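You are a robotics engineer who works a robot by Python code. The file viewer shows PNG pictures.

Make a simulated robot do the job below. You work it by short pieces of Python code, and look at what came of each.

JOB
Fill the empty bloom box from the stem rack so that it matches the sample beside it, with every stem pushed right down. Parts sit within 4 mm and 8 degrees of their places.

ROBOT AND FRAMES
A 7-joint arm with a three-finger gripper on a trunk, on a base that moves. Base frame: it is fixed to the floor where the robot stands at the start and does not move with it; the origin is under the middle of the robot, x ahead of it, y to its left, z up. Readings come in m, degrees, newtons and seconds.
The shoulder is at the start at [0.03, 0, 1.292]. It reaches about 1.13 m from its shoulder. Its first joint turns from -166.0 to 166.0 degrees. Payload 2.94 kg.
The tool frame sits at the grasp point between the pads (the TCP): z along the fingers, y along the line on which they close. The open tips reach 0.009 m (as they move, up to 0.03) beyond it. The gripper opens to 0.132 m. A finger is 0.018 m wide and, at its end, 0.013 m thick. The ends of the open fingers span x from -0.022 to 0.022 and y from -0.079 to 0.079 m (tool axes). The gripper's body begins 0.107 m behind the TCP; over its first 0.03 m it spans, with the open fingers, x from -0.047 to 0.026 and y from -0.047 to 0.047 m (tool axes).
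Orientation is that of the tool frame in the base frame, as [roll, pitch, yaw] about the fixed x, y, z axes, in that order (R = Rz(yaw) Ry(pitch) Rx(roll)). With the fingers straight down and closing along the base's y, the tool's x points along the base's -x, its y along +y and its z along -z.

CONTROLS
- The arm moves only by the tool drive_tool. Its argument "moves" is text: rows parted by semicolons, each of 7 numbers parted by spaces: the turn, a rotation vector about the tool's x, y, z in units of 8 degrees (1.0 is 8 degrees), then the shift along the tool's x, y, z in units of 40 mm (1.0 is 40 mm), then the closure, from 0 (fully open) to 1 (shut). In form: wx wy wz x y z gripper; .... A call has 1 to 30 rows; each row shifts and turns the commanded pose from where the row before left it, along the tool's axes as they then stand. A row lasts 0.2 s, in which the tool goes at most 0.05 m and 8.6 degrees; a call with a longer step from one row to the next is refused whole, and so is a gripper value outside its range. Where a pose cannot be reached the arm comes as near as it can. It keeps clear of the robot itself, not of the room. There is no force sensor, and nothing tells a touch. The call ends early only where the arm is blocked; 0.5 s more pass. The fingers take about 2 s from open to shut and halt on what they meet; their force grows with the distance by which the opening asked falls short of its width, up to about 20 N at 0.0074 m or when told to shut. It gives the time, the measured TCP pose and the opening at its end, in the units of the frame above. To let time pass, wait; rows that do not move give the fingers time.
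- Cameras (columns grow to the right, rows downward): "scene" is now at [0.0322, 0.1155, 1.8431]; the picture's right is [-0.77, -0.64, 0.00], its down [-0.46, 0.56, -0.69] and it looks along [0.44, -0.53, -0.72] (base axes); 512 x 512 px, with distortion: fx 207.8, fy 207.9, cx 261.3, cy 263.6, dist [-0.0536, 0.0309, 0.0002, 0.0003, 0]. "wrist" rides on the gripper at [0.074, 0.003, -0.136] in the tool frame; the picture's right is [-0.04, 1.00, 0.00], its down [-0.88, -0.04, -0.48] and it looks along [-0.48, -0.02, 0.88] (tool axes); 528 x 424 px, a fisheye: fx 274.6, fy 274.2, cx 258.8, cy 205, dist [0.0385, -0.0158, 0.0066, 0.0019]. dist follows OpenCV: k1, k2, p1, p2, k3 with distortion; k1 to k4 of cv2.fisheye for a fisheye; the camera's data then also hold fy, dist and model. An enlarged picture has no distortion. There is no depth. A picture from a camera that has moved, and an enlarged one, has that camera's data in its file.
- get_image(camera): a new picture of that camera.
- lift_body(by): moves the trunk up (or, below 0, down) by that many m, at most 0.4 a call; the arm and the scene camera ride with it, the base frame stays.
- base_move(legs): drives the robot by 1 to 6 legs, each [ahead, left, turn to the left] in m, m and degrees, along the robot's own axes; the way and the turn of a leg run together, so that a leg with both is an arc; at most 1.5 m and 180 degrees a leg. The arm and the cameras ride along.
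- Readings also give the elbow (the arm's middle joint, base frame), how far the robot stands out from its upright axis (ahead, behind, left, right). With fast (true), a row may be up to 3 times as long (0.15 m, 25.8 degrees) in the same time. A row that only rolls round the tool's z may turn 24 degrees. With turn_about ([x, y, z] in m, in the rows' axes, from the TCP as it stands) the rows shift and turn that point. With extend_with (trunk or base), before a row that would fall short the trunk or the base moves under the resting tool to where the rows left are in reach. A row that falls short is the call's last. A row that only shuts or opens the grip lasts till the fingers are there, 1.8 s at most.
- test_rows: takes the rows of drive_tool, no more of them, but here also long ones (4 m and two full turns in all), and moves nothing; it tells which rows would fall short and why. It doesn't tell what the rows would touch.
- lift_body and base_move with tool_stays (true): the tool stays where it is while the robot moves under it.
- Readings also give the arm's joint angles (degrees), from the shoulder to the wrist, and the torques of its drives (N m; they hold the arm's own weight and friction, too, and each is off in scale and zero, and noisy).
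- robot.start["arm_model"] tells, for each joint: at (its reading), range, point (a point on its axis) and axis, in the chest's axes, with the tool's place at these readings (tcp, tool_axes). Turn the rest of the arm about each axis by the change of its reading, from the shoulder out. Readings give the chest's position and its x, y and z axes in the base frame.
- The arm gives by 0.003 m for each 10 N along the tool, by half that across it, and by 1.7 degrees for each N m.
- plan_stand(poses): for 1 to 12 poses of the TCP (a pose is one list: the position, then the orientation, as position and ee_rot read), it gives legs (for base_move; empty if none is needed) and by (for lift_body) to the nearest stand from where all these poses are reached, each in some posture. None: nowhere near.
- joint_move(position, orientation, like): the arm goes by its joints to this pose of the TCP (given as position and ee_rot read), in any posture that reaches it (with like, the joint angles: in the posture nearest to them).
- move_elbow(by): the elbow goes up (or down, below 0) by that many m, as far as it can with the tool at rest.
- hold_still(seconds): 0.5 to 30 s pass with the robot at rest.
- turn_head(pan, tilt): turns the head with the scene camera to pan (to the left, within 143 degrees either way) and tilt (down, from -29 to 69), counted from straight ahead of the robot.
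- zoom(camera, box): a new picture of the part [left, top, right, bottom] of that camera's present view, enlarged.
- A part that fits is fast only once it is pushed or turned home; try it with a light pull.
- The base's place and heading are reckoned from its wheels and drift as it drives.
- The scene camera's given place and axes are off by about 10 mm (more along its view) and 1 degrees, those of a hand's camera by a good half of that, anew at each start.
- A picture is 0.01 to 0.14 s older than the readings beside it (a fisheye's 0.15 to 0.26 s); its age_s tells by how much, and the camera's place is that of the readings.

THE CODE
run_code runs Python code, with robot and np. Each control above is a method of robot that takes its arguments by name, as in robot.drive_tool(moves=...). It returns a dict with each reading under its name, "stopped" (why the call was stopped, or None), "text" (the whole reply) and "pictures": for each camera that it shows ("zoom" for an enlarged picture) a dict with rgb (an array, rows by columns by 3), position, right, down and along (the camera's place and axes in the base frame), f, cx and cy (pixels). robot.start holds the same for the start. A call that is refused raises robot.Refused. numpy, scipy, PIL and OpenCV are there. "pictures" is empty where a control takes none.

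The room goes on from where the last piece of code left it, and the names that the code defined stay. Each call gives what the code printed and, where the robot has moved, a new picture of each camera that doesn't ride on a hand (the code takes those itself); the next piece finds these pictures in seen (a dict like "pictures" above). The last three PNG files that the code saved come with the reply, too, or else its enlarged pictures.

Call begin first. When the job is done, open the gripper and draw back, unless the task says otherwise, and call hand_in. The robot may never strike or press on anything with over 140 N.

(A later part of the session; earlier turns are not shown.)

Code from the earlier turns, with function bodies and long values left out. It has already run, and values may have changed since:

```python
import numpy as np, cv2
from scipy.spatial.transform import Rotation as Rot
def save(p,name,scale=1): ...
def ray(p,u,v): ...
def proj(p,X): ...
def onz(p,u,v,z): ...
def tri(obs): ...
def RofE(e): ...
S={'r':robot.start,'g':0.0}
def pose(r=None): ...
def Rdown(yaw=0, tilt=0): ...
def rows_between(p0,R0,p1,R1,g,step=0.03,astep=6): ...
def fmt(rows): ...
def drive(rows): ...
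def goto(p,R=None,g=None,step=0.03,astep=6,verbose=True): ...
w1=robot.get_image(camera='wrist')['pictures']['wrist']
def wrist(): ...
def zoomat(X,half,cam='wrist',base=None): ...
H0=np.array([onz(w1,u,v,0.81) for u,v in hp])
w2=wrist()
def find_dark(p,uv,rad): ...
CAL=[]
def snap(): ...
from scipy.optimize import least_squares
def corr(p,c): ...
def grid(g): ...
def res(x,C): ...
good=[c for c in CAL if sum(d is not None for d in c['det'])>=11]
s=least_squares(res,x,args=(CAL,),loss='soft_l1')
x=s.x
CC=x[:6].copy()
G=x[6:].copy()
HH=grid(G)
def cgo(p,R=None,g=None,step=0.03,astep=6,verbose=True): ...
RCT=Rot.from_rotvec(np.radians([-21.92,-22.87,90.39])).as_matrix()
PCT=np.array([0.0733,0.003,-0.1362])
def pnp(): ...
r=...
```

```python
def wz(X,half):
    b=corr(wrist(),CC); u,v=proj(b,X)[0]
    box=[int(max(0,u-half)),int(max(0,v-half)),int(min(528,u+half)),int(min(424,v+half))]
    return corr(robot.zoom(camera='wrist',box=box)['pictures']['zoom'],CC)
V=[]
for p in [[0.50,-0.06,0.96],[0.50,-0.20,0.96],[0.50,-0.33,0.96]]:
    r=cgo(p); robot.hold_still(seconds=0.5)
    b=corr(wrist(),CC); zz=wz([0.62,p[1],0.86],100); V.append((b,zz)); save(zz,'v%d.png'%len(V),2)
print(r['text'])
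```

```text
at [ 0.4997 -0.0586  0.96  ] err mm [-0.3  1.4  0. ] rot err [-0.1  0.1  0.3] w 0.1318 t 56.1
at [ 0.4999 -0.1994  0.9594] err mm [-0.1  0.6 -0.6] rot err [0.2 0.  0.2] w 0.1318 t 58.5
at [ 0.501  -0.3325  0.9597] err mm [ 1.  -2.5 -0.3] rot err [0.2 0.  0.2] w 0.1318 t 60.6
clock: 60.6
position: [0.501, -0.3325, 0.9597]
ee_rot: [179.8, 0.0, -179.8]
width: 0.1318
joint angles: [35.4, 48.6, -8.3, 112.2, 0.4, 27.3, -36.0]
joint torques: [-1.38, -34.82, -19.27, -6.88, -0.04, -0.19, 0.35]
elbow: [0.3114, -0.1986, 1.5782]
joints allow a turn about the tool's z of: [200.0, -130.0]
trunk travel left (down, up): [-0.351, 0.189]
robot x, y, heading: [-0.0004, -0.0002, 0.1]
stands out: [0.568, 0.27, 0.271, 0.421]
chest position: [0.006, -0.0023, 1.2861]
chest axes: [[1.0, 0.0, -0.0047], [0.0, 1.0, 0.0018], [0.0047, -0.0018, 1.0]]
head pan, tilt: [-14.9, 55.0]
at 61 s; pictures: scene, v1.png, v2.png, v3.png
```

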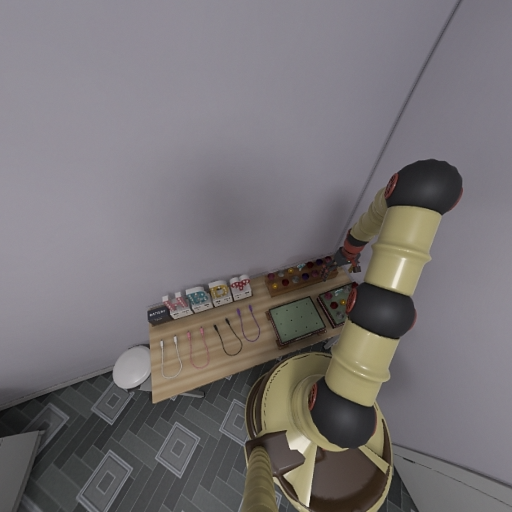

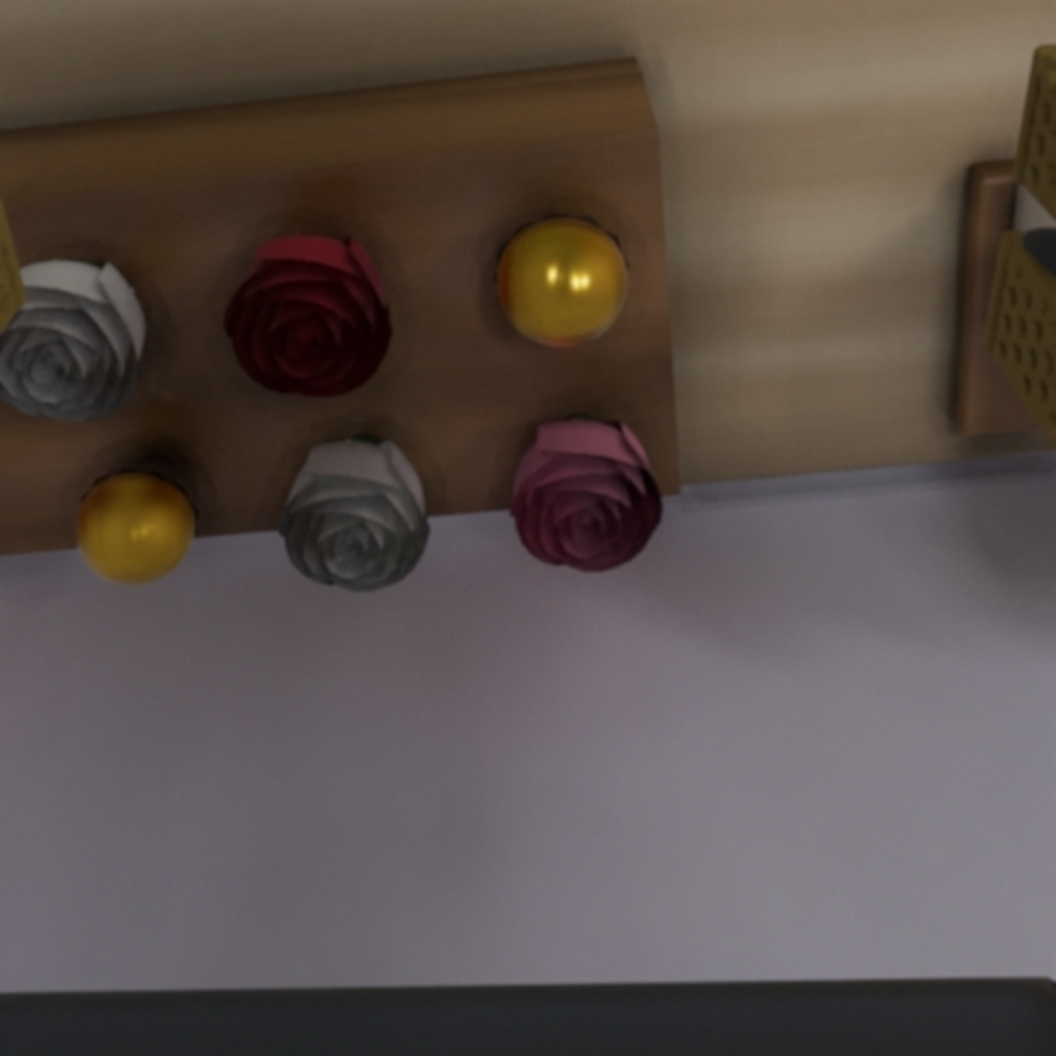

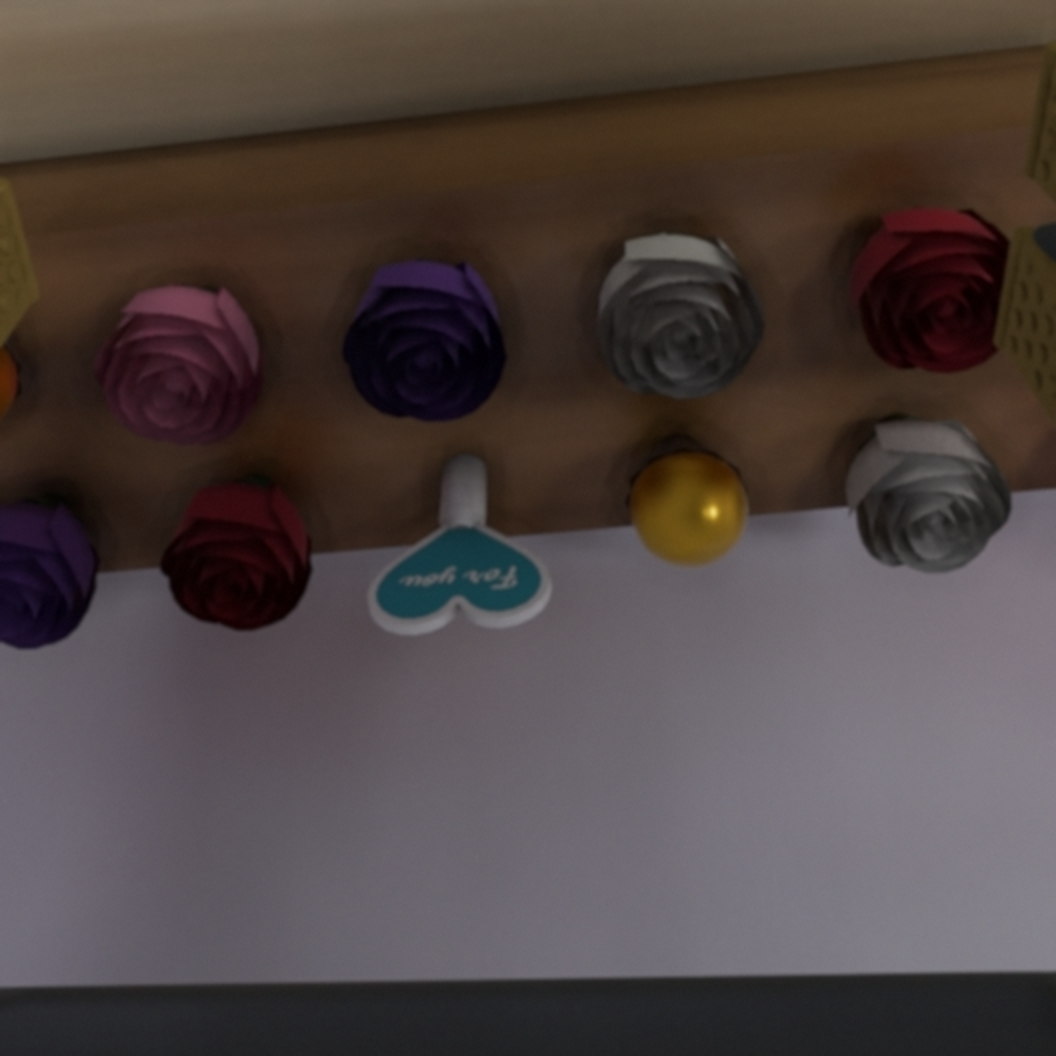

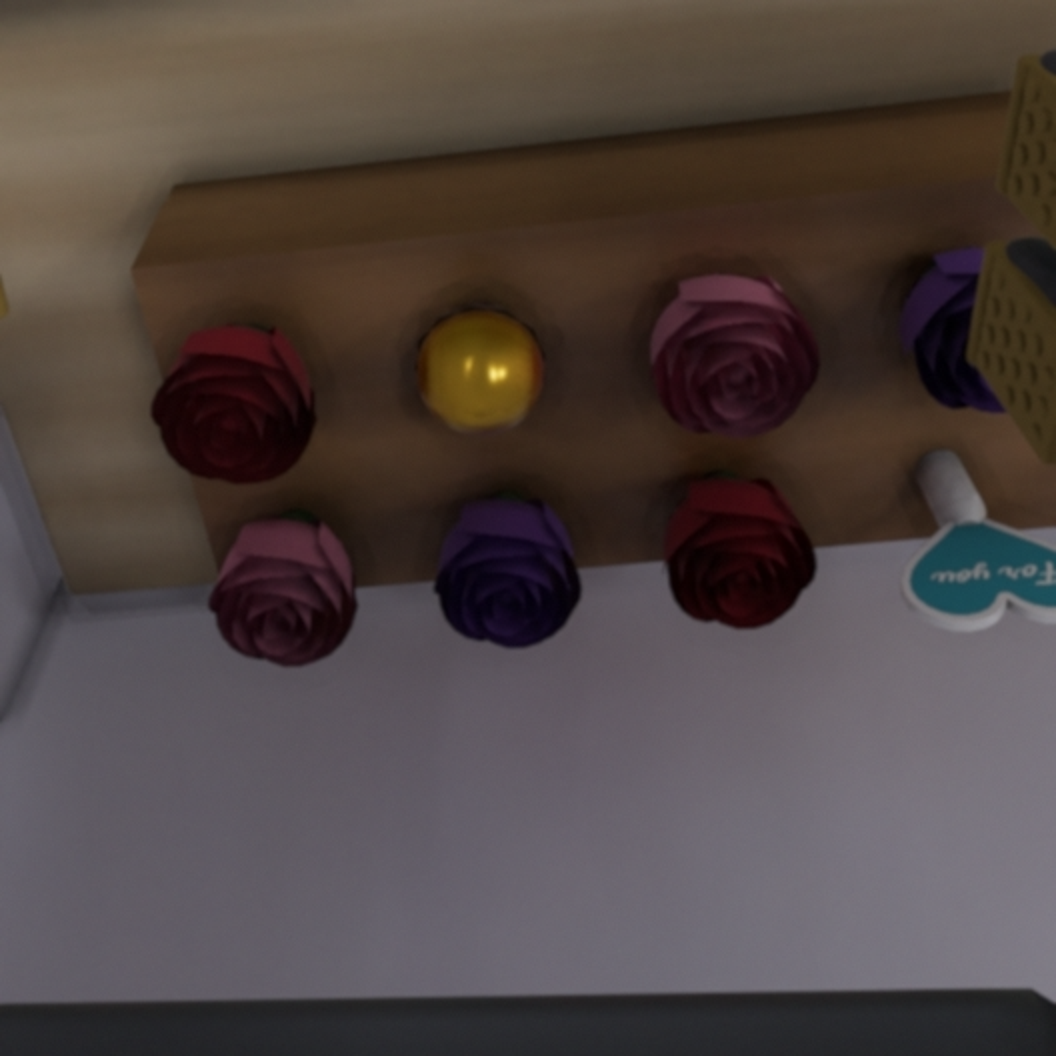

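```python
def T2(*obs): return tri([(p,u/2-0.25,v/2-0.25) for p,u,v in obs])
A,B,C=[v[1] for v in V]
print('grey front ctr',T2((A,45,370),(B,686,347)))
print('red front ctr',T2((A,306,345),(B,948,315)))
print('grey back ctr',T2((A,352,545),(B,935,528)))
print('gold back',T2((A,136,527),(B,688,508)))
print('pink front ctr',T2((B,175,390),(C,738,382)))
print('red back ctr',T2((B,228,590),(C,742,585)))
print('purple back ctr',T2((B,12,605),(C,505,610)))
print('heart notch',T2((B,459,598),(C,1007,590)))
print('heart tip',T2((B,462,527),(C,968,523)))
print('heart post base',T2((B,465,470),(C,940,468)))
W1=corr(w1,CC);W2=corr(w2,CC)
print('rack corner bottom',T2((A,636,58),(W1,611,401),(W2,627,452)))
print('rack back corner top',T2((A,681,493),(W1,622,540),(W2,638,612)))
for n,(p,u,v) in dict(rackbotL=(A,636,58),rackbotR=(C,174,185),wall1=(A,685,487),wall2=(A,1050,452),wall3=(C,68,592),wall4=(C,5,430)).items():
    print(n,[onz(p,u/2,v/2,z) for z in (0.78,0.79,0.80)])
for n,(p,u,v) in dict(racktopR=(C,133,268),racktopL=(A,657,125),backL=(A,681,493),back2=(C,400,582)).items():
    print(n,[onz(p,u/2,v/2,z) for z in (0.82,0.83)])
zz=robot.zoom(camera='scene',box=[310,215,390,295])['pictures']['zoom']; save(zz,'s.png',2)
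```

```text
grey front ctr (array([ 0.5728, -0.1633,  0.8735]), [0.0, 0.0])
red front ctr (array([ 0.5716, -0.1059,  0.8676]), [0.0008, 0.0008])
grey back ctr (array([ 0.6312, -0.1016,  0.8676]), [0.0, 0.0])
gold back (array([ 0.634 , -0.1591,  0.8551]), [0.0002, 0.0002])
pink front ctr (array([ 0.5871, -0.2797,  0.8646]), [0.001, 0.001])
red back ctr (array([ 0.6463, -0.2759,  0.8674]), [0.0006, 0.0006])
purple back ctr (array([ 0.654 , -0.3344,  0.8645]), [0.0016, 0.0016])
heart notch (array([ 0.64  , -0.2166,  0.8784]), [0.0003, 0.0003])
heart tip (array([ 0.6414, -0.2169,  0.8524]), [0.0008, 0.0008])
heart post base (array([ 0.6413, -0.2168,  0.8298]), [0.0011, 0.0011])
rack corner bottom (array([ 0.538 , -0.0261,  0.7877]), [0.0004, 0.0005, 0.0003])
rack back corner top (array([ 0.6227, -0.0228,  0.864 ]), [0.0024, 0.0019, 0.0007])
rackbotL [array([ 0.5411, -0.0248,  0.78  ]), array([ 0.5374, -0.0257,  0.79  ]), array([ 0.5337, -0.0267,  0.8   ])]
rackbotR [array([ 0.5734, -0.4239,  0.78  ]), array([ 0.5687, -0.421 ,  0.79  ]), array([ 0.5641, -0.4181,  0.8   ])]
wall1 [array([ 0.6889, -0.0076,  0.78  ]), array([ 0.6806, -0.0091,  0.79  ]), array([ 0.6723, -0.0106,  0.8   ])]
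wall2 [array([0.6789, 0.1073, 0.78  ]), array([0.6709, 0.1023, 0.79  ]), array([0.6629, 0.0973, 0.8   ])]
wall3 [array([ 0.7256, -0.4857,  0.78  ]), array([ 0.7162, -0.4809,  0.79  ]), array([ 0.7069, -0.476 ,  0.8   ])]
wall4 [array([ 0.6565, -0.4917,  0.78  ]), array([ 0.6492, -0.4867,  0.79  ]), array([ 0.642 , -0.4817,  0.8   ])]
racktopR [array([ 0.5777, -0.4267,  0.82  ]), array([ 0.5723, -0.4232,  0.83  ])]
racktopL [array([ 0.5435, -0.0234,  0.82  ]), array([ 0.5392, -0.0245,  0.83  ])]
backL [array([ 0.6578, -0.0146,  0.82  ]), array([ 0.6494, -0.016 ,  0.83  ])]
back2 [array([ 0.6877, -0.366 ,  0.82  ]), array([ 0.6783, -0.3647,  0.83  ])]
at 61 s; pictures: s.png
```

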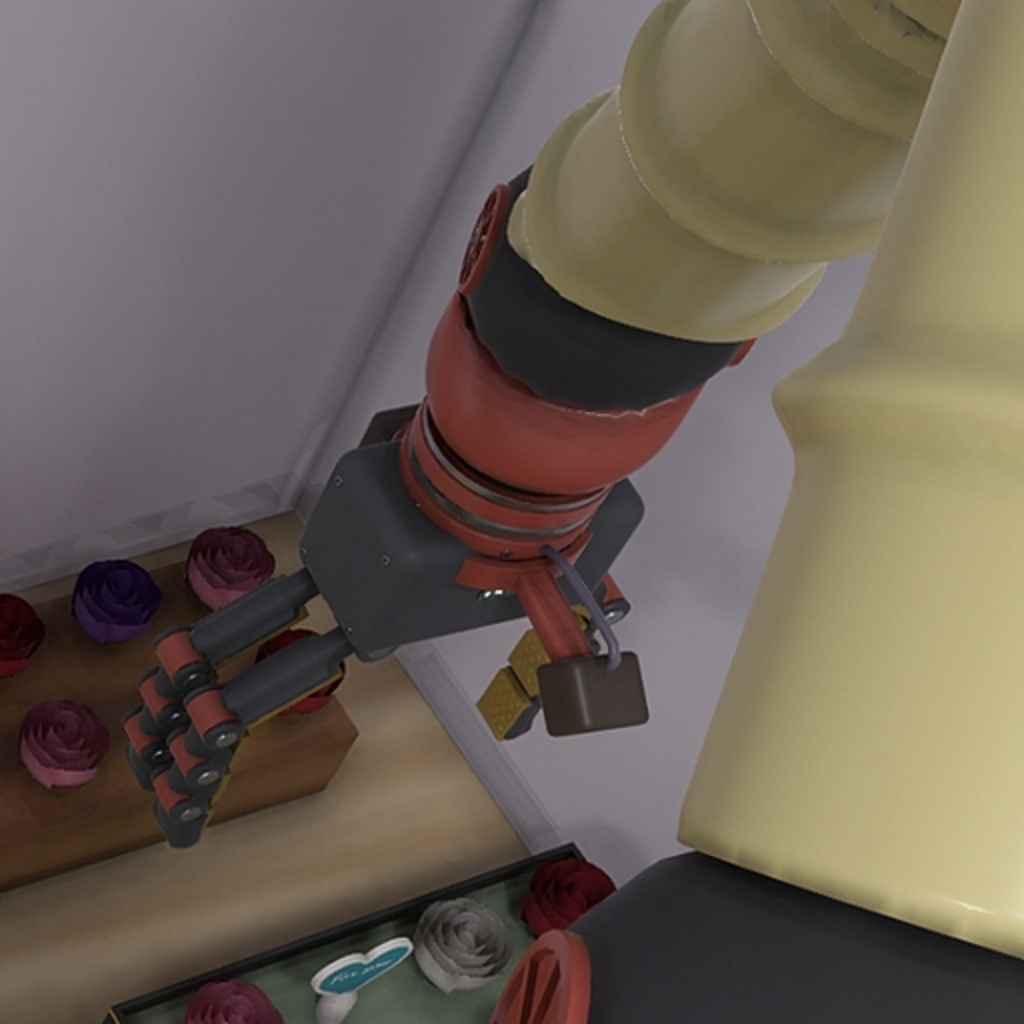

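```python
def grip(g,n=1):
    S['g']=g; r=drive([[0,0,0,0,0,0,g]]*n); return r
cgo([0.48,-0.05,0.96],Rdown())
FP={}
for g in (0.5,0.62,0.70,0.78):
    r=grip(g); r=robot.hold_still(seconds=0.5); S['r']=r; print(g,r['width'])
    FP[g]=(corr(wrist(),CC),corr(robot.zoom(camera='wrist',box=[170,110,350,290])['pictures']['zoom'],CC),pose(r))
    if g==0.70:
        zz=zoomat(pose(r)[0]+[0,0,0.04],36,cam='scene'); save(zz,'s.png',2)
save(FP[0.70][1],'f1.png',2); save(FP[0.70][0],'f0.png',2)
```

```text
at [ 0.4801 -0.0499  0.9604] err mm [0.1 0.1 0.4] rot err [0.1 0.  0.2] w 0.1318 t 64.3
0.5 0.0657
0.62 0.0504
0.7 0.0394
0.78 0.0283
at 71 s; pictures: scene, s.png, f1.png, f0.png
```

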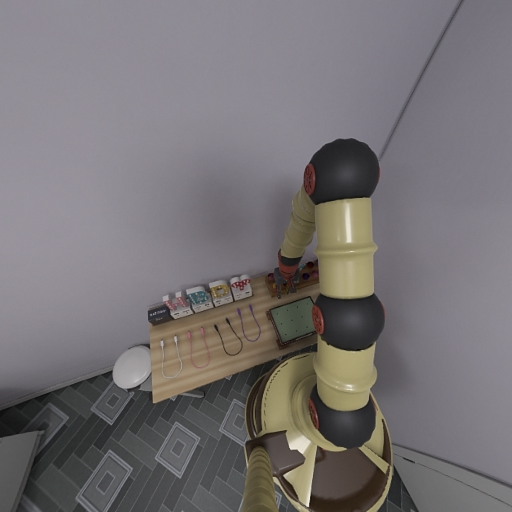

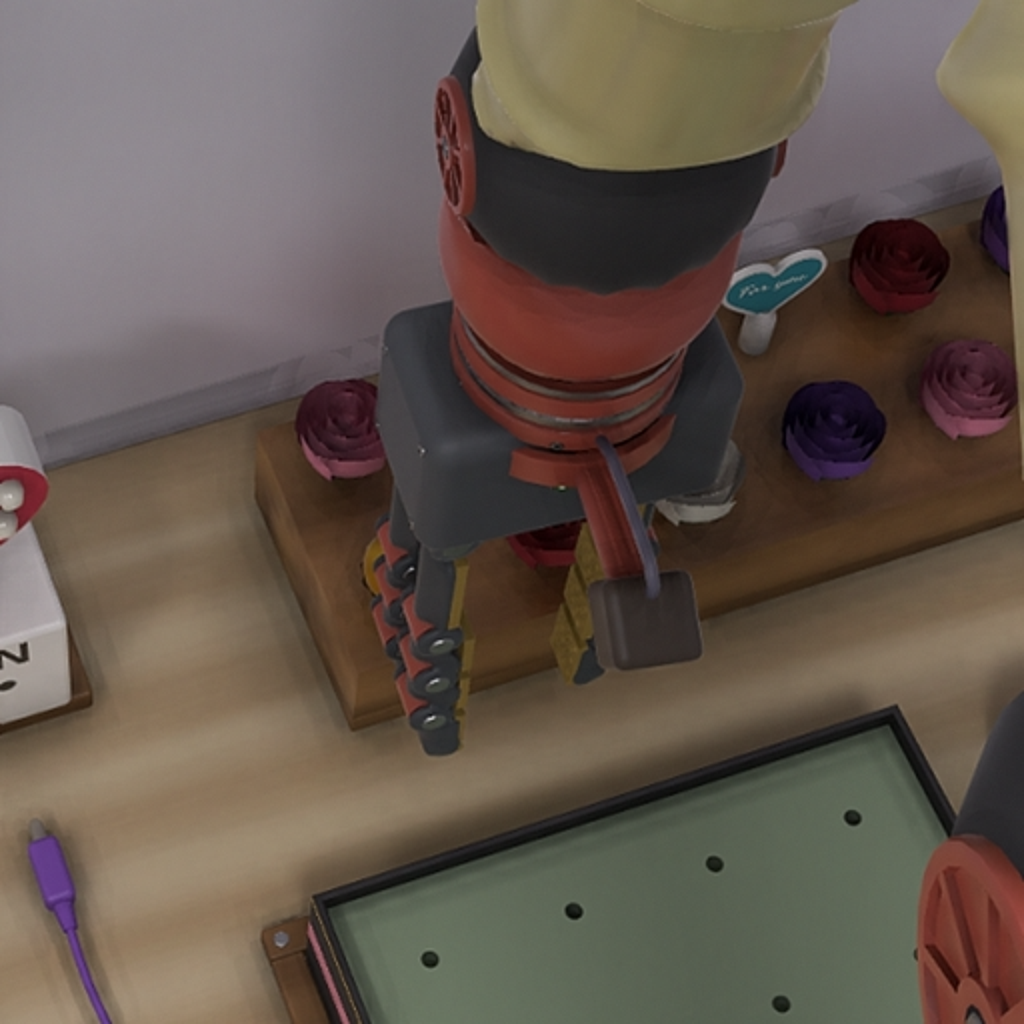

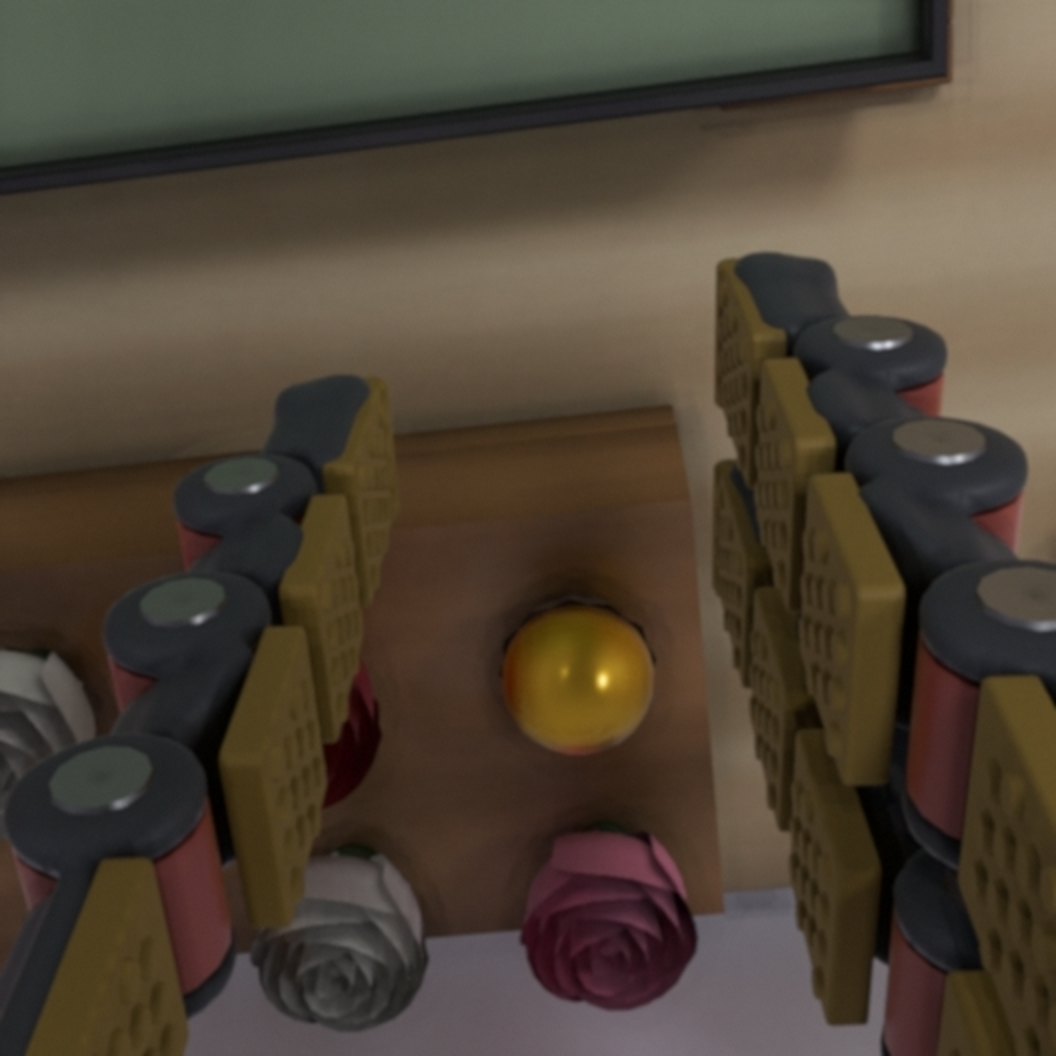

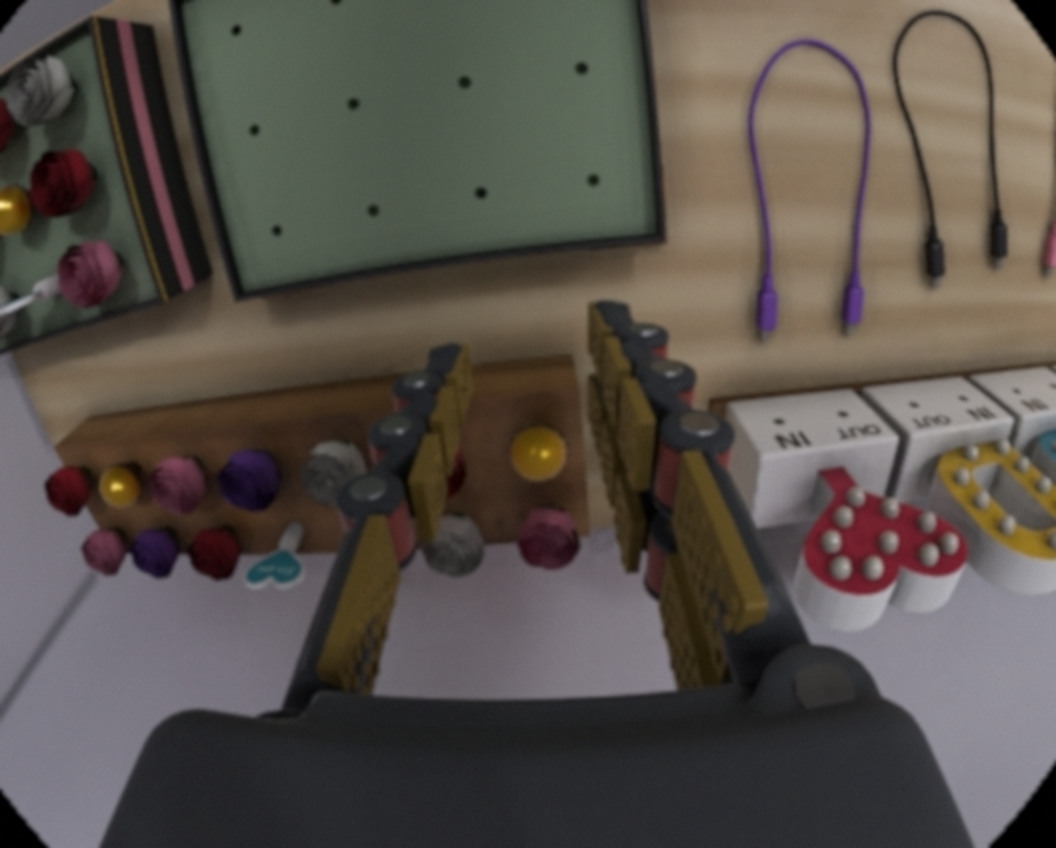

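```python
def intool(p):
    q=dict(p);Rn=RCT@Rot.from_rotvec(CC[3:]).as_matrix()
    q['position']=PCT+RCT@CC[:3];q['right'],q['down'],q['along']=Rn[:,0],Rn[:,1],Rn[:,2];return q
def onax(p,u,v,ax,val):
    o,d=ray(p,u,v);return o+d*(val-o[ax])/d[ax]
q=intool(FP[0.70][1]); print(q['position'])
for n,u,v,xx in [('R tip near',718,261,0.022),('R tip outer',832,262,0.022),('R pad1 top near',757,345,0.022),('R knuckle1 ctr',873,332,0.022),('R knuckle1 outer',946,350,0.022),('R kn2 outer',1026,465,0.022),('R pad2 bottom',762,362,0.022),('R pad2 top',797,445,0.022),('R far finger near',716,463,-0.004),('R far far',714,572,-0.022),('L tip near',388,379,0.009),('L tip far',398,500,-0.009),('L tip outer',280,395,0.009),('L kn1 outer',175,495,0.009),('L pad1 top',358,472,0.009)]:
    print(n,onax(q,u/2-.25,v/2-.25,0,xx)*1000)
ims=[]
for g in FP:
    q=intool(FP[g][1]);im=cv2.resize(q['rgb'],None,fx=2,fy=2,interpolation=cv2.INTER_CUBIC);wd=0.1318*(1-g)/2
    for zt,col in((0.02,(0,255,0)),(0.03,(255,0,0))):
        for X in [(0.022,wd),(0.004,wd),(-0.004,wd),(-0.022,wd),(0.009,-wd),(-0.009,-wd)]:
            u,v=proj(q,np.array([X[0],X[1],zt]))[0]*2+.5; cv2.circle(im,(int(u),int(v)),3,col,-1)
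    ims.append(im[200:680])
save(np.vstack(ims[1:]),'f.png')
```

```text
[ 0.0781  0.0042 -0.1424]
R tip near [22.     20.715  27.1506]
R tip outer [22.     33.5059 24.8659]
R pad1 top near [22.     22.0739  0.2049]
R knuckle1 ctr [22.     34.0323  2.3462]
R knuckle1 outer [22.     40.076  -3.3588]
R kn2 outer [ 22.      40.7826 -29.3575]
R pad2 bottom [22.     22.0277 -4.3536]
R pad2 top [ 22.      22.7336 -23.645 ]
R far finger near [-4.     20.6897 27.1092]
R far far [-22.      20.9478  31.1495]
L tip near [  9.     -19.1913  27.4739]
L tip far [ -9.     -19.9552  30.3666]
L tip outer [  9.     -31.8985  23.9265]
L kn1 outer [  9.     -38.8705  -2.0413]
L pad1 top [  9.     -19.9058   1.6975]
at 71 s; pictures: f.png
```

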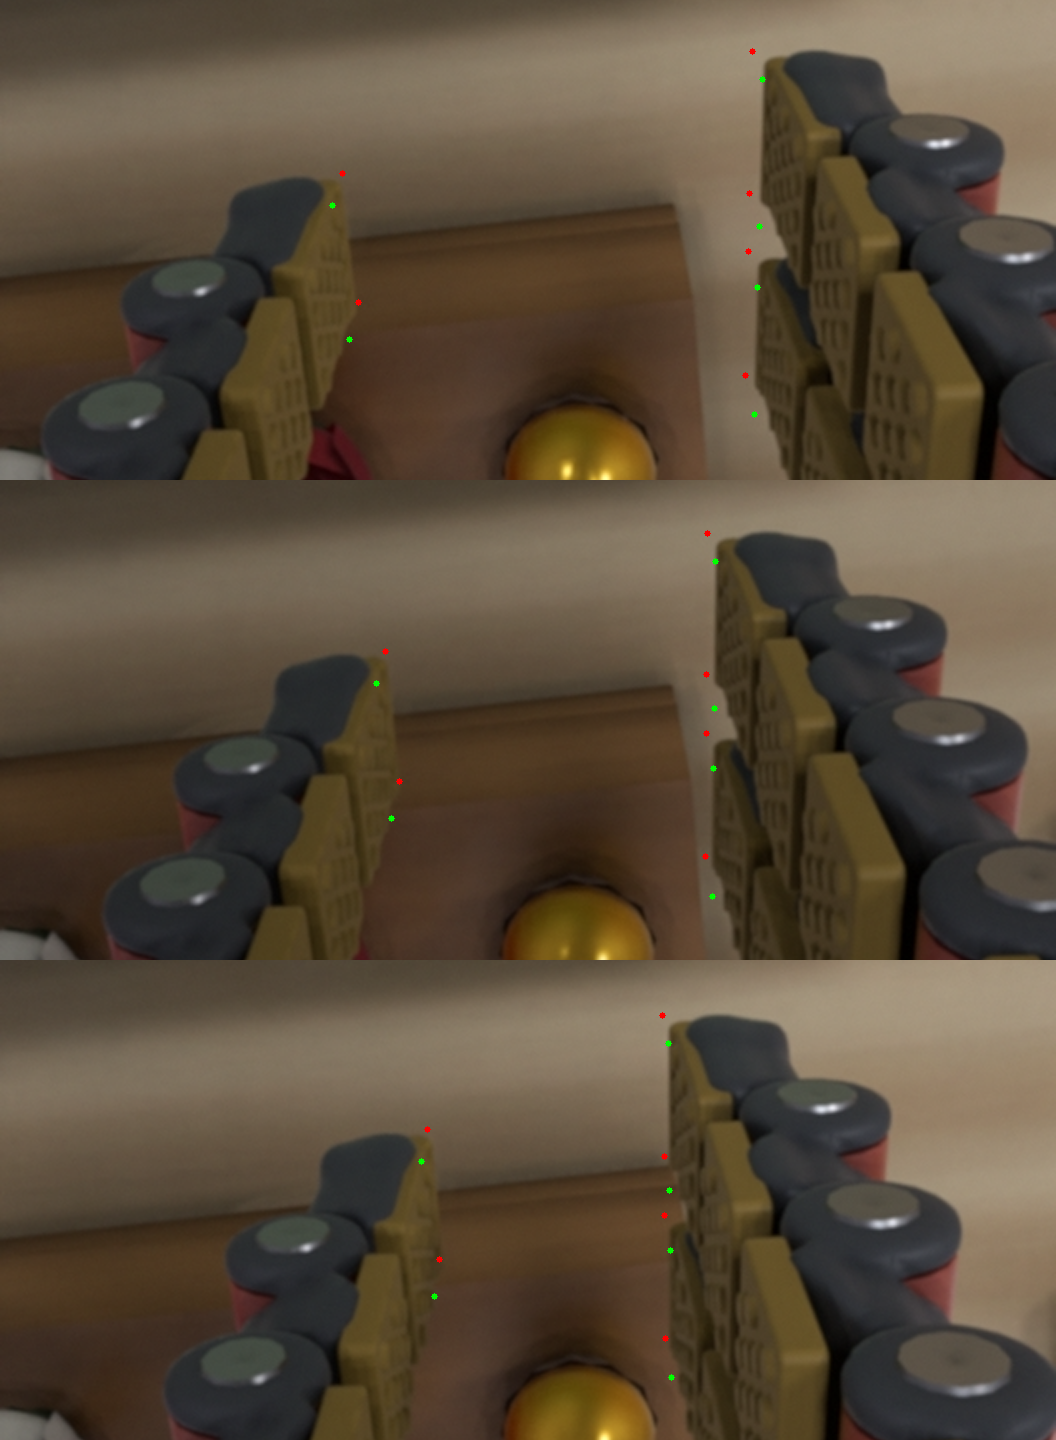

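```python
cgo([0.48,-0.10,1.02],Rdown())
r=robot.turn_head(pan=140,tilt=60); a=robot.get_image(camera='scene')['pictures']['scene']
r=robot.turn_head(pan=-140,tilt=60); b=robot.get_image(camera='scene')['pictures']['scene']
ims=[]
for p in (a,b):
    im=p['rgb'].copy()
    t=np.linspace(0,2*np.pi,60)
    for u,v in proj(p,np.stack([-0.15+0.3*np.cos(t),-0.1+0.3*np.sin(t),0*t],1)): cv2.circle(im,(int(u),int(v)),1,(255,0,0),-1)
    ims.append(im)
save(np.hstack(ims),'behind.png',1.5)
r=robot.turn_head(pan=-20,tilt=50)
```

```text
at [ 0.479  -0.0987  1.02  ] err mm [-1.   1.3  0. ] rot err [0.1 0.2 0.1] w 0.0283 t 72.3
at 82 s; pictures: scene, behind.png
```

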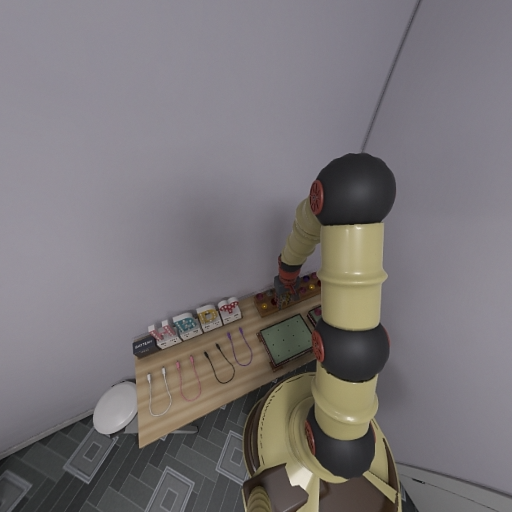

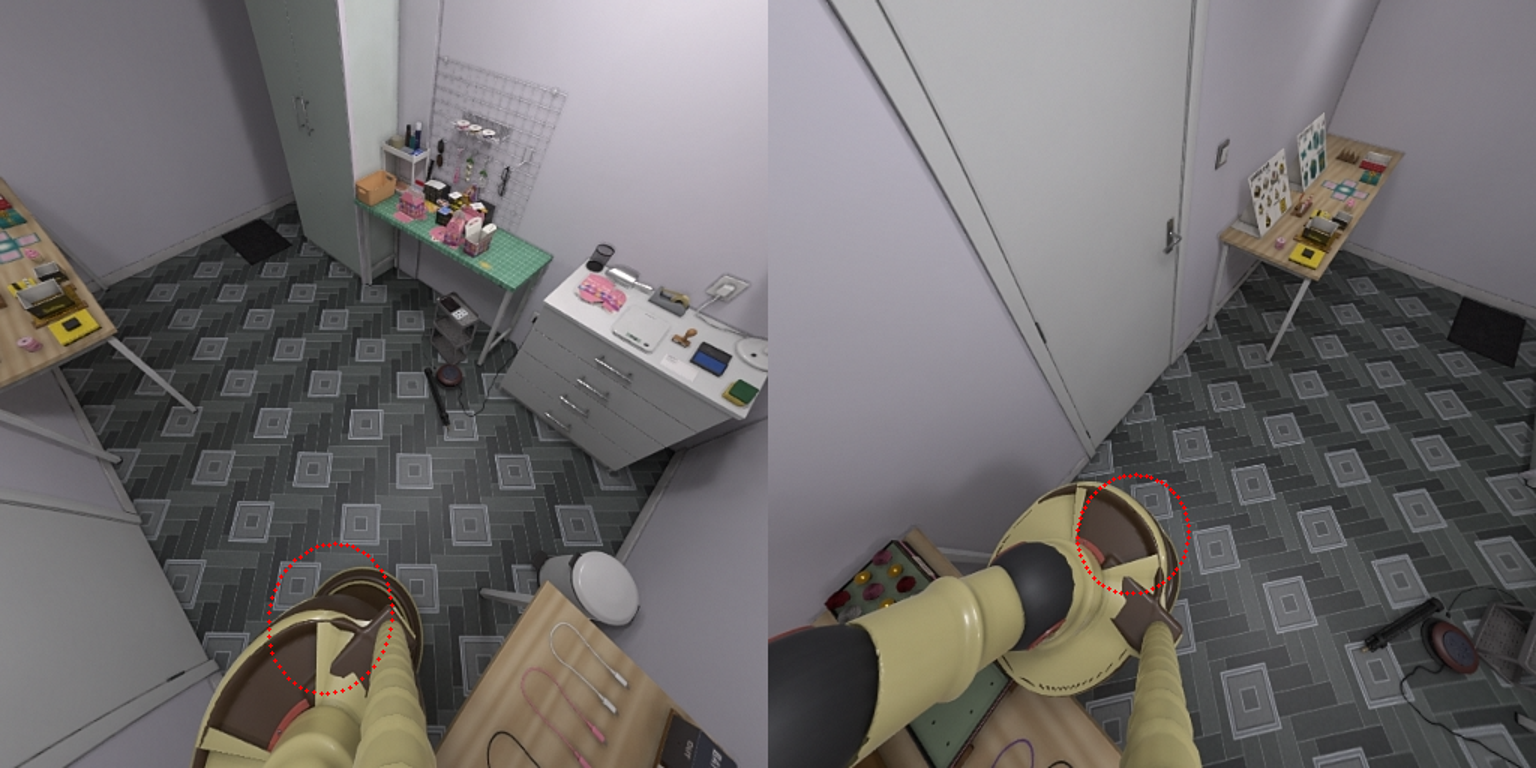

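```python
r=robot.base_move(legs=[[-0.15,-0.08,0]],tool_stays=True); S['r']=r; print(r['text'])
r=robot.lift_body(by=-0.22,tool_stays=True); S['r']=r; print(r['text'])
r=robot.turn_head(pan=-10,tilt=48)
```

```text
clock: 85.9
position: [0.4769, -0.0945, 1.0202]
ee_rot: [-180.0, -0.2, -179.6]
width: 0.0283
joint angles: [1.9, 42.4, -5.0, 107.1, 0.1, 35.3, -2.2]
joint torques: [-1.37, -34.98, -20.39, -8.4, 0.04, -0.22, 0.31]
elbow: [0.1946, -0.0868, 1.6044]
trunk travel left (down, up): [-0.351, 0.189]
robot x, y, heading: [-0.1539, -0.0768, 0.3]
stands out: [0.684, 0.295, 0.275, 0.27]
chest position: [-0.1446, -0.0768, 1.2857]
chest axes: [[1.0, 0.0033, -0.0059], [-0.0033, 1.0, -0.0007], [0.0059, 0.0007, 1.0]]
head pan, tilt: [-20.0, 49.9]
clock: 89.7
position: [0.4762, -0.0948, 1.021]
ee_rot: [-180.0, -0.1, -179.6]
width: 0.0283
joint angles: [1.9, 29.8, -13.1, 103.3, 0.1, 59.8, -2.2]
joint torques: [-1.21, -29.62, -19.86, -11.7, 0.01, -0.25, 0.34]
elbow: [0.0916, -0.0845, 1.4649]
trunk travel left (down, up): [-0.131, 0.409]
robot x, y, heading: [-0.1537, -0.0768, 0.3]
stands out: [0.679, 0.295, 0.275, 0.27]
chest position: [-0.1471, -0.0771, 1.0663]
chest axes: [[1.0, 0.0034, -0.005], [-0.0034, 1.0, -0.0008], [0.005, 0.0008, 1.0]]
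head pan, tilt: [-20.0, 49.9]
at 91 s; pictures: scene
```

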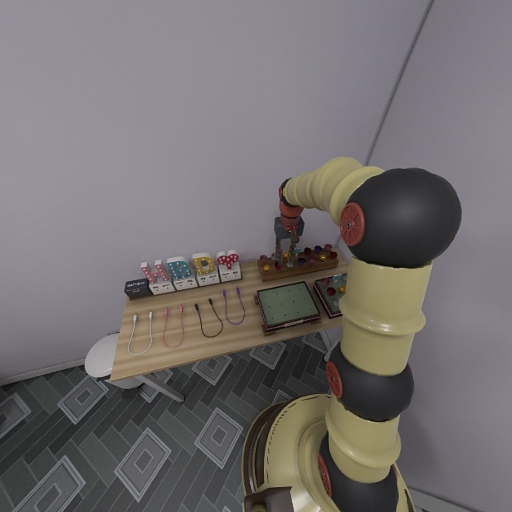

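```python
S['cp'],S['cR']=pose()
grip(0.0)
def holes_view(HHg,rad=20):
    b=wrist(); uv=proj(corr(b,CC),HHg); c=(uv.max(0)+uv.min(0))/2; half=(uv.max(0)-uv.min(0)).max()/2+22
    box=[int(max(0,c[0]-half)),int(max(0,c[1]-half)),int(min(528,c[0]+half)),int(min(424,c[1]+half))]
    zz=robot.zoom(camera='wrist',box=box)['pictures']['zoom']
    return dict(z=zz,det=[find_dark(zz,u,rad) for u in proj(corr(zz,CC),HHg)],r=S['r'],cp=S['cp'].copy(),cR=S['cR'].copy())
CAL2=[]
for p,yaw,tilt in [([0.40,-0.10,0.96],0,0),([0.40,-0.10,0.90],4,0),([0.40,-0.10,0.92],45,0),([0.38,-0.10,0.93],90,0),([0.40,-0.10,0.93],4,15),([0.38,-0.10,0.93],-45,0),([0.38,-0.10,0.93],-86,0),([0.42,-0.10,0.90],4,15),([0.38,-0.06,0.91],4,15),([0.38,-0.14,0.92],4,15),([0.40,-0.10,0.92],4,28)]:
    cgo(p,Rdown(yaw,tilt)); S['r']=robot.hold_still(seconds=0.5)
    CAL2.append(holes_view(HH)); print('  ',sum(d is not None for d in CAL2[-1]['det']),S['r']['joint angles'])
```

```text
at [ 0.4002 -0.1012  0.9591] err mm [ 0.2 -1.2 -0.9] rot err [ 0.2 -0.2 -0.2] w 0.1321 t 94.5
   12 [3.0, 23.1, -8.0, 117.3, 0.3, 47.4, -2.9]
at [ 0.4002 -0.1024  0.8961] err mm [ 0.2 -2.4 -3.9] rot err [-0.02  0.3   0.  ] w 0.1321 t 95.9
   12 [2.9, 26.6, -4.6, 118.2, 0.0, 39.7, -6.8]
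at [ 0.3999 -0.1018  0.9185] err mm [-0.1 -1.8 -1.5] rot err [-0.  -0.   0.3] w 0.1321 t 98.3
   12 [2.8, 24.4, -4.3, 117.4, 0.0, 42.3, -47.8]
at [ 0.381  -0.1006  0.9276] err mm [ 1.  -0.6 -2.4] rot err [-0.1  0.2  0.1] w 0.1321 t 100.7
   12 [2.9, 21.3, -3.0, 119.3, 0.0, 42.5, -92.7]
at [ 0.4005 -0.101   0.928 ] err mm [ 0.5 -1.  -2. ] rot err [-0.23  0.05 -0.3 ] w 0.1321 t 104.6
   12 [3.1, 15.2, 0.8, 125.4, 1.6, 23.4, -8.3]
at [ 0.382  -0.1017  0.9279] err mm [ 2.  -1.7 -2.1] rot err [ 0.21  0.21 -0.2 ] w 0.1321 t 107.3
   12 [3.1, 19.8, -0.1, 117.5, 0.3, 42.8, 42.0]
at [ 0.3802 -0.1014  0.9269] err mm [ 0.2 -1.4 -3.1] rot err [-0.03  0.4   0.  ] w 0.1321 t 109.6
   12 [2.9, 19.2, 1.0, 117.1, 0.0, 42.9, 83.1]
at [ 0.4209 -0.1031  0.8995] err mm [ 0.9 -3.1 -0.5] rot err [0.15 0.17 0.  ] w 0.1321 t 113.8
   12 [3.2, 17.2, 6.0, 120.6, 2.4, 21.1, -9.1]
at [ 0.3812 -0.0638  0.9092] err mm [ 1.2 -3.8 -0.8] rot err [-0.12 -0.05 -0.17] w 0.1321 t 115.1
   11 [-1.5, 12.0, 6.7, 125.9, -1.1, 20.2, -1.1]
at [ 0.3821 -0.1432  0.9178] err mm [ 2.1 -3.2 -2.2] rot err [ 0.45  0.09 -0.02] w 0.1321 t 116.6
   11 [8.7, 11.7, 6.9, 124.5, 6.2, 22.0, -17.8]
at [ 0.4024 -0.102   0.9178] err mm [ 2.4 -2.  -2.2] rot err [-0.27  0.31 -0.36] w 0.1321 t 118.3
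   12 [3.5, 7.7, 12.2, 128.5, 19.5, 4.0, -26.2]
at 119 s; pictures: scene, 194_zoom.png, 198_zoom.png, 202_zoom.png
```

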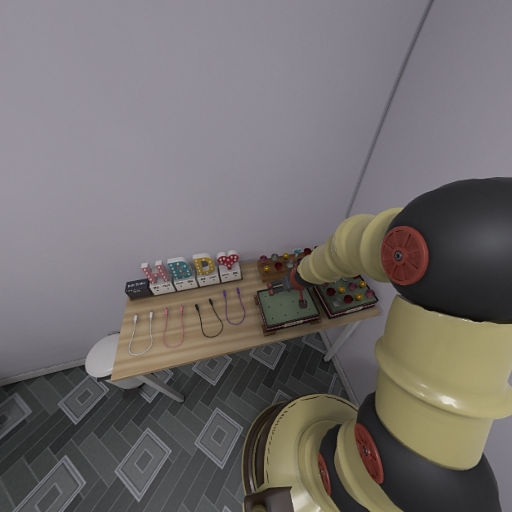

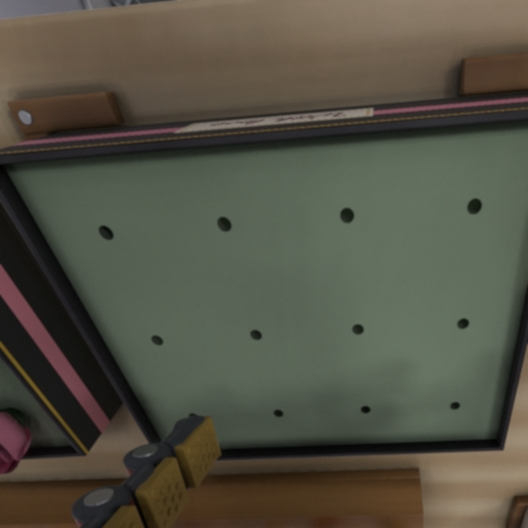

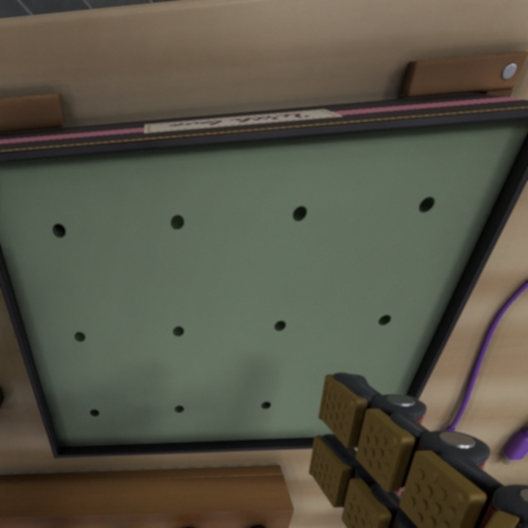

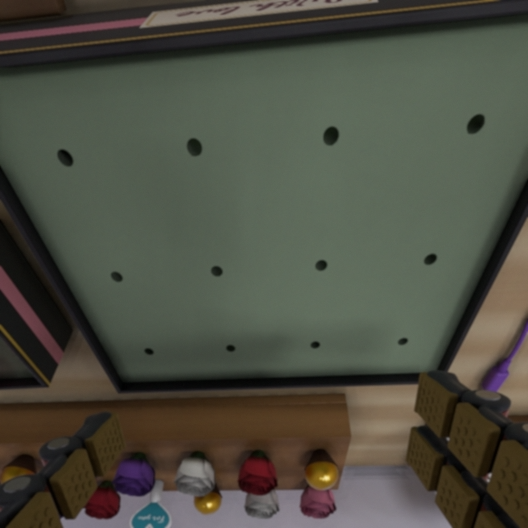

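```python
allv=[(c,0) for c in CAL]+[(c,1) for c in CAL2]
def res2(x):
    cc=x[:6];pitch=x[6];zf=x[7];out=[]
    Gs=[grid([x[8],x[9],zf,x[10],pitch,pitch]),grid([x[11],x[12],zf,x[13],pitch,pitch])]
    for i,(c,k) in enumerate(allv):
        d=x[14+6*i:20+6*i];q=corr(corr(c['z'],cc),d*np.array([1e-3]*3+[np.radians(.15)]*3))
        idx=[j for j,e in enumerate(c['det']) if e is not None]
        out+=list(((proj(q,Gs[k][idx])-np.array([c['det'][j][:2] for j in idx]))/0.2).ravel())+list(d/np.array([.7]*3+[1]*3))
    return np.array(out)
x0=np.r_[CC,0.0541,0.8322,G[0],G[1],G[3],G[0],G[1],G[3],np.zeros(6*len(allv))]
s=least_squares(res2,x0,loss='soft_l1',x_scale=np.r_[np.ones(14)*1e-3,np.ones(6*len(allv))])
print(s.x[:14]*1000,np.sqrt(np.mean(s.fun**2))); print(np.sqrt(np.diag(np.linalg.inv(s.jac.T@s.jac)))[:14]*1000)
print(s.x[14:].reshape(-1,6).std(0))
CC=s.x[:6].copy(); G=np.array([s.x[11],s.x[12],s.x[7],s.x[13],s.x[6],s.x[6]]); HH=grid(G); print(HH)
# camera in tool from all the views
P_=[];R_=[]
for c,k in allv:
    p,R=pose(c['r']);b=c['z'];P_.append(R.T@(b['position']-p));R_.append(R.T@np.stack([b['right'],b['down'],b['along']],1))
PCT=np.mean(P_,0);RCT=Rot.from_matrix(R_).mean().as_matrix();print(PCT,np.std(P_,0),np.degrees(Rot.from_matrix(RCT).as_rotvec()))
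q=intool(FP[0.70][1]); print(q['position'])
for n,u,v,xx in [('R tip near',718,261,0.022),('R far finger near',716,463,-0.004),('R far far',714,572,-0.022),('L tip near',388,379,0.009),('L tip far',398,500,-0.009)]:
    print(n,onax(q,u/2-.25,v/2-.25,0,xx)*1000)
cgo([0.42,-0.10,0.96],Rdown(4.4,15))
r=robot.lift_body(by=-0.07,tool_stays=True); S['r']=r; print(r['text'])
```

```text
[  -1.0982   -1.0507   -5.1309  -11.6406  -15.843    -1.0739   53.6969  831.281   380.5234 -101.9707   80.6144  379.7236 -100.9432   82.2569] 0.31350188950667685
[0.4506 0.776  1.5993 0.6918 2.0755 3.0631 0.3109 1.4302 0.3773 0.3976 3.6633 0.4155 0.3821 3.7056]
[0.5338 0.3832 0.4909 0.3036 0.2751 0.2735]
[[ 0.3196 -0.0251  0.8313]
 [ 0.324  -0.0786  0.8313]
 [ 0.3284 -0.1321  0.8313]
 [ 0.3328 -0.1856  0.8313]
 [ 0.3731 -0.0207  0.8313]
 [ 0.3775 -0.0742  0.8313]
 [ 0.3819 -0.1277  0.8313]
 [ 0.3863 -0.1812  0.8313]
 [ 0.4266 -0.0163  0.8313]
 [ 0.431  -0.0698  0.8313]
 [ 0.4354 -0.1233  0.8313]
 [ 0.4399 -0.1768  0.8313]]
[ 0.0734  0.0034 -0.136 ] [0.0008 0.0008 0.0009] [-21.9145 -22.8718  90.397 ]
[ 0.0768  0.0025 -0.14  ]
R tip near [22.     20.0556 27.6874]
R far finger near [-4.     20.2355 28.3528]
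R far far [-22.      20.6405  32.698 ]
L tip near [  9.     -19.3071  28.1109]
L tip far [ -9.     -20.0075  31.4934]
at [ 0.4209 -0.1008  0.9584] err mm [ 0.9 -0.8 -1.6] rot err [-0.03  0.15 -0.06] w 0.1321 t 119.8
clock: 121.6
position: [0.4215, -0.1021, 0.9583]
ee_rot: [-178.8, 15.0, -175.5]
width: 0.1321
joint angles: [3.0, 9.9, -0.4, 117.6, 1.3, 37.7, -8.0]
joint torques: [-1.25, -21.78, -18.24, -11.26, 0.07, -0.82, 0.4]
elbow: [-0.0068, -0.0829, 1.4377]
trunk travel left (down, up): [-0.065, 0.475]
robot x, y, heading: [-0.1537, -0.0768, 0.3]
stands out: [0.593, 0.295, 0.275, 0.27]
chest position: [-0.1482, -0.0774, 1.002]
chest axes: [[1.0, 0.0034, -0.0038], [-0.0034, 1.0, -0.0008], [0.0038, 0.0008, 1.0]]
head pan, tilt: [-10.0, 48.0]
at 122 s; pictures: scene
```

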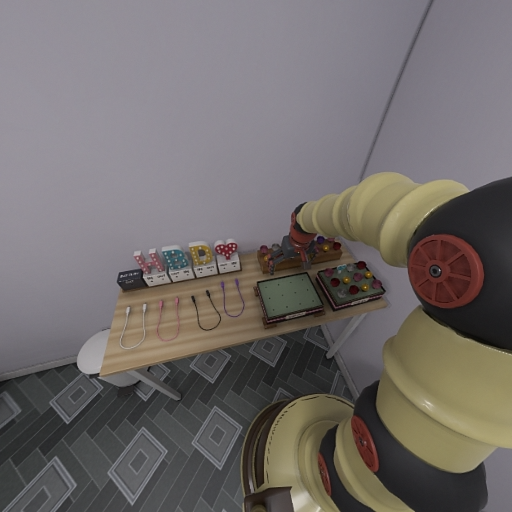

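```python
V2=[]
for p,tgt in [([0.52,-0.10,0.92],[0.575,-0.105,0.85]),([0.52,-0.22,0.92],[0.60,-0.22,0.85])]:
    cgo(p,Rdown(4.5,42)); S['r']=robot.hold_still(seconds=0.5); print(S['r']['joint angles'])
    zz=wz(tgt,65 if not V2 else 70); V2.append((corr(wrist(),CC),zz)); save(zz,'v%d.png'%len(V2),2)
cgo([0.46,-0.22,0.97],Rdown(4.5,15))
cgo([0.42,-0.35,0.97],Rdown(4.5,15))
cgo([0.36,-0.35,0.94],Rdown(0,28)); S['r']=robot.hold_still(seconds=0.5); print(S['r']['joint angles'])
zz=wz([0.39,-0.36,0.85],125); VS=[(corr(wrist(),CC),zz)]; save(zz,'v3.png',2)
```

```text
at [ 0.5201 -0.1007  0.9176] err mm [ 0.1 -0.7 -2.4] rot err [-0.07  0.24 -0.18] w 0.1321 t 123.4
[3.1, -1.4, 31.7, 105.6, 40.3, 2.8, -46.8]
at [ 0.5217 -0.2211  0.916 ] err mm [ 1.7 -1.1 -4. ] rot err [-0.07  0.24 -0.08] w 0.1321 t 125.3
[17.2, -11.2, 53.9, 86.7, 49.0, 14.9, -65.3]
at [ 0.4603 -0.2203  0.9671] err mm [ 0.3 -0.3 -2.9] rot err [-0.17 -0.26  0.09] w 0.1321 t 127.2
at [ 0.4219 -0.3496  0.9671] err mm [ 1.9  0.4 -2.9] rot err [ 0.11 -0.14  0.07] w 0.1321 t 129.4
at [ 0.3619 -0.3504  0.9397] err mm [ 1.9 -0.4 -0.3] rot err [-0.18 -0.2  -0.09] w 0.1321 t 130.4
[37.6, -9.5, 36.0, 102.4, 32.2, 32.4, -62.1]
at 131 s; pictures: scene, v1.png, v2.png, v3.png
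```

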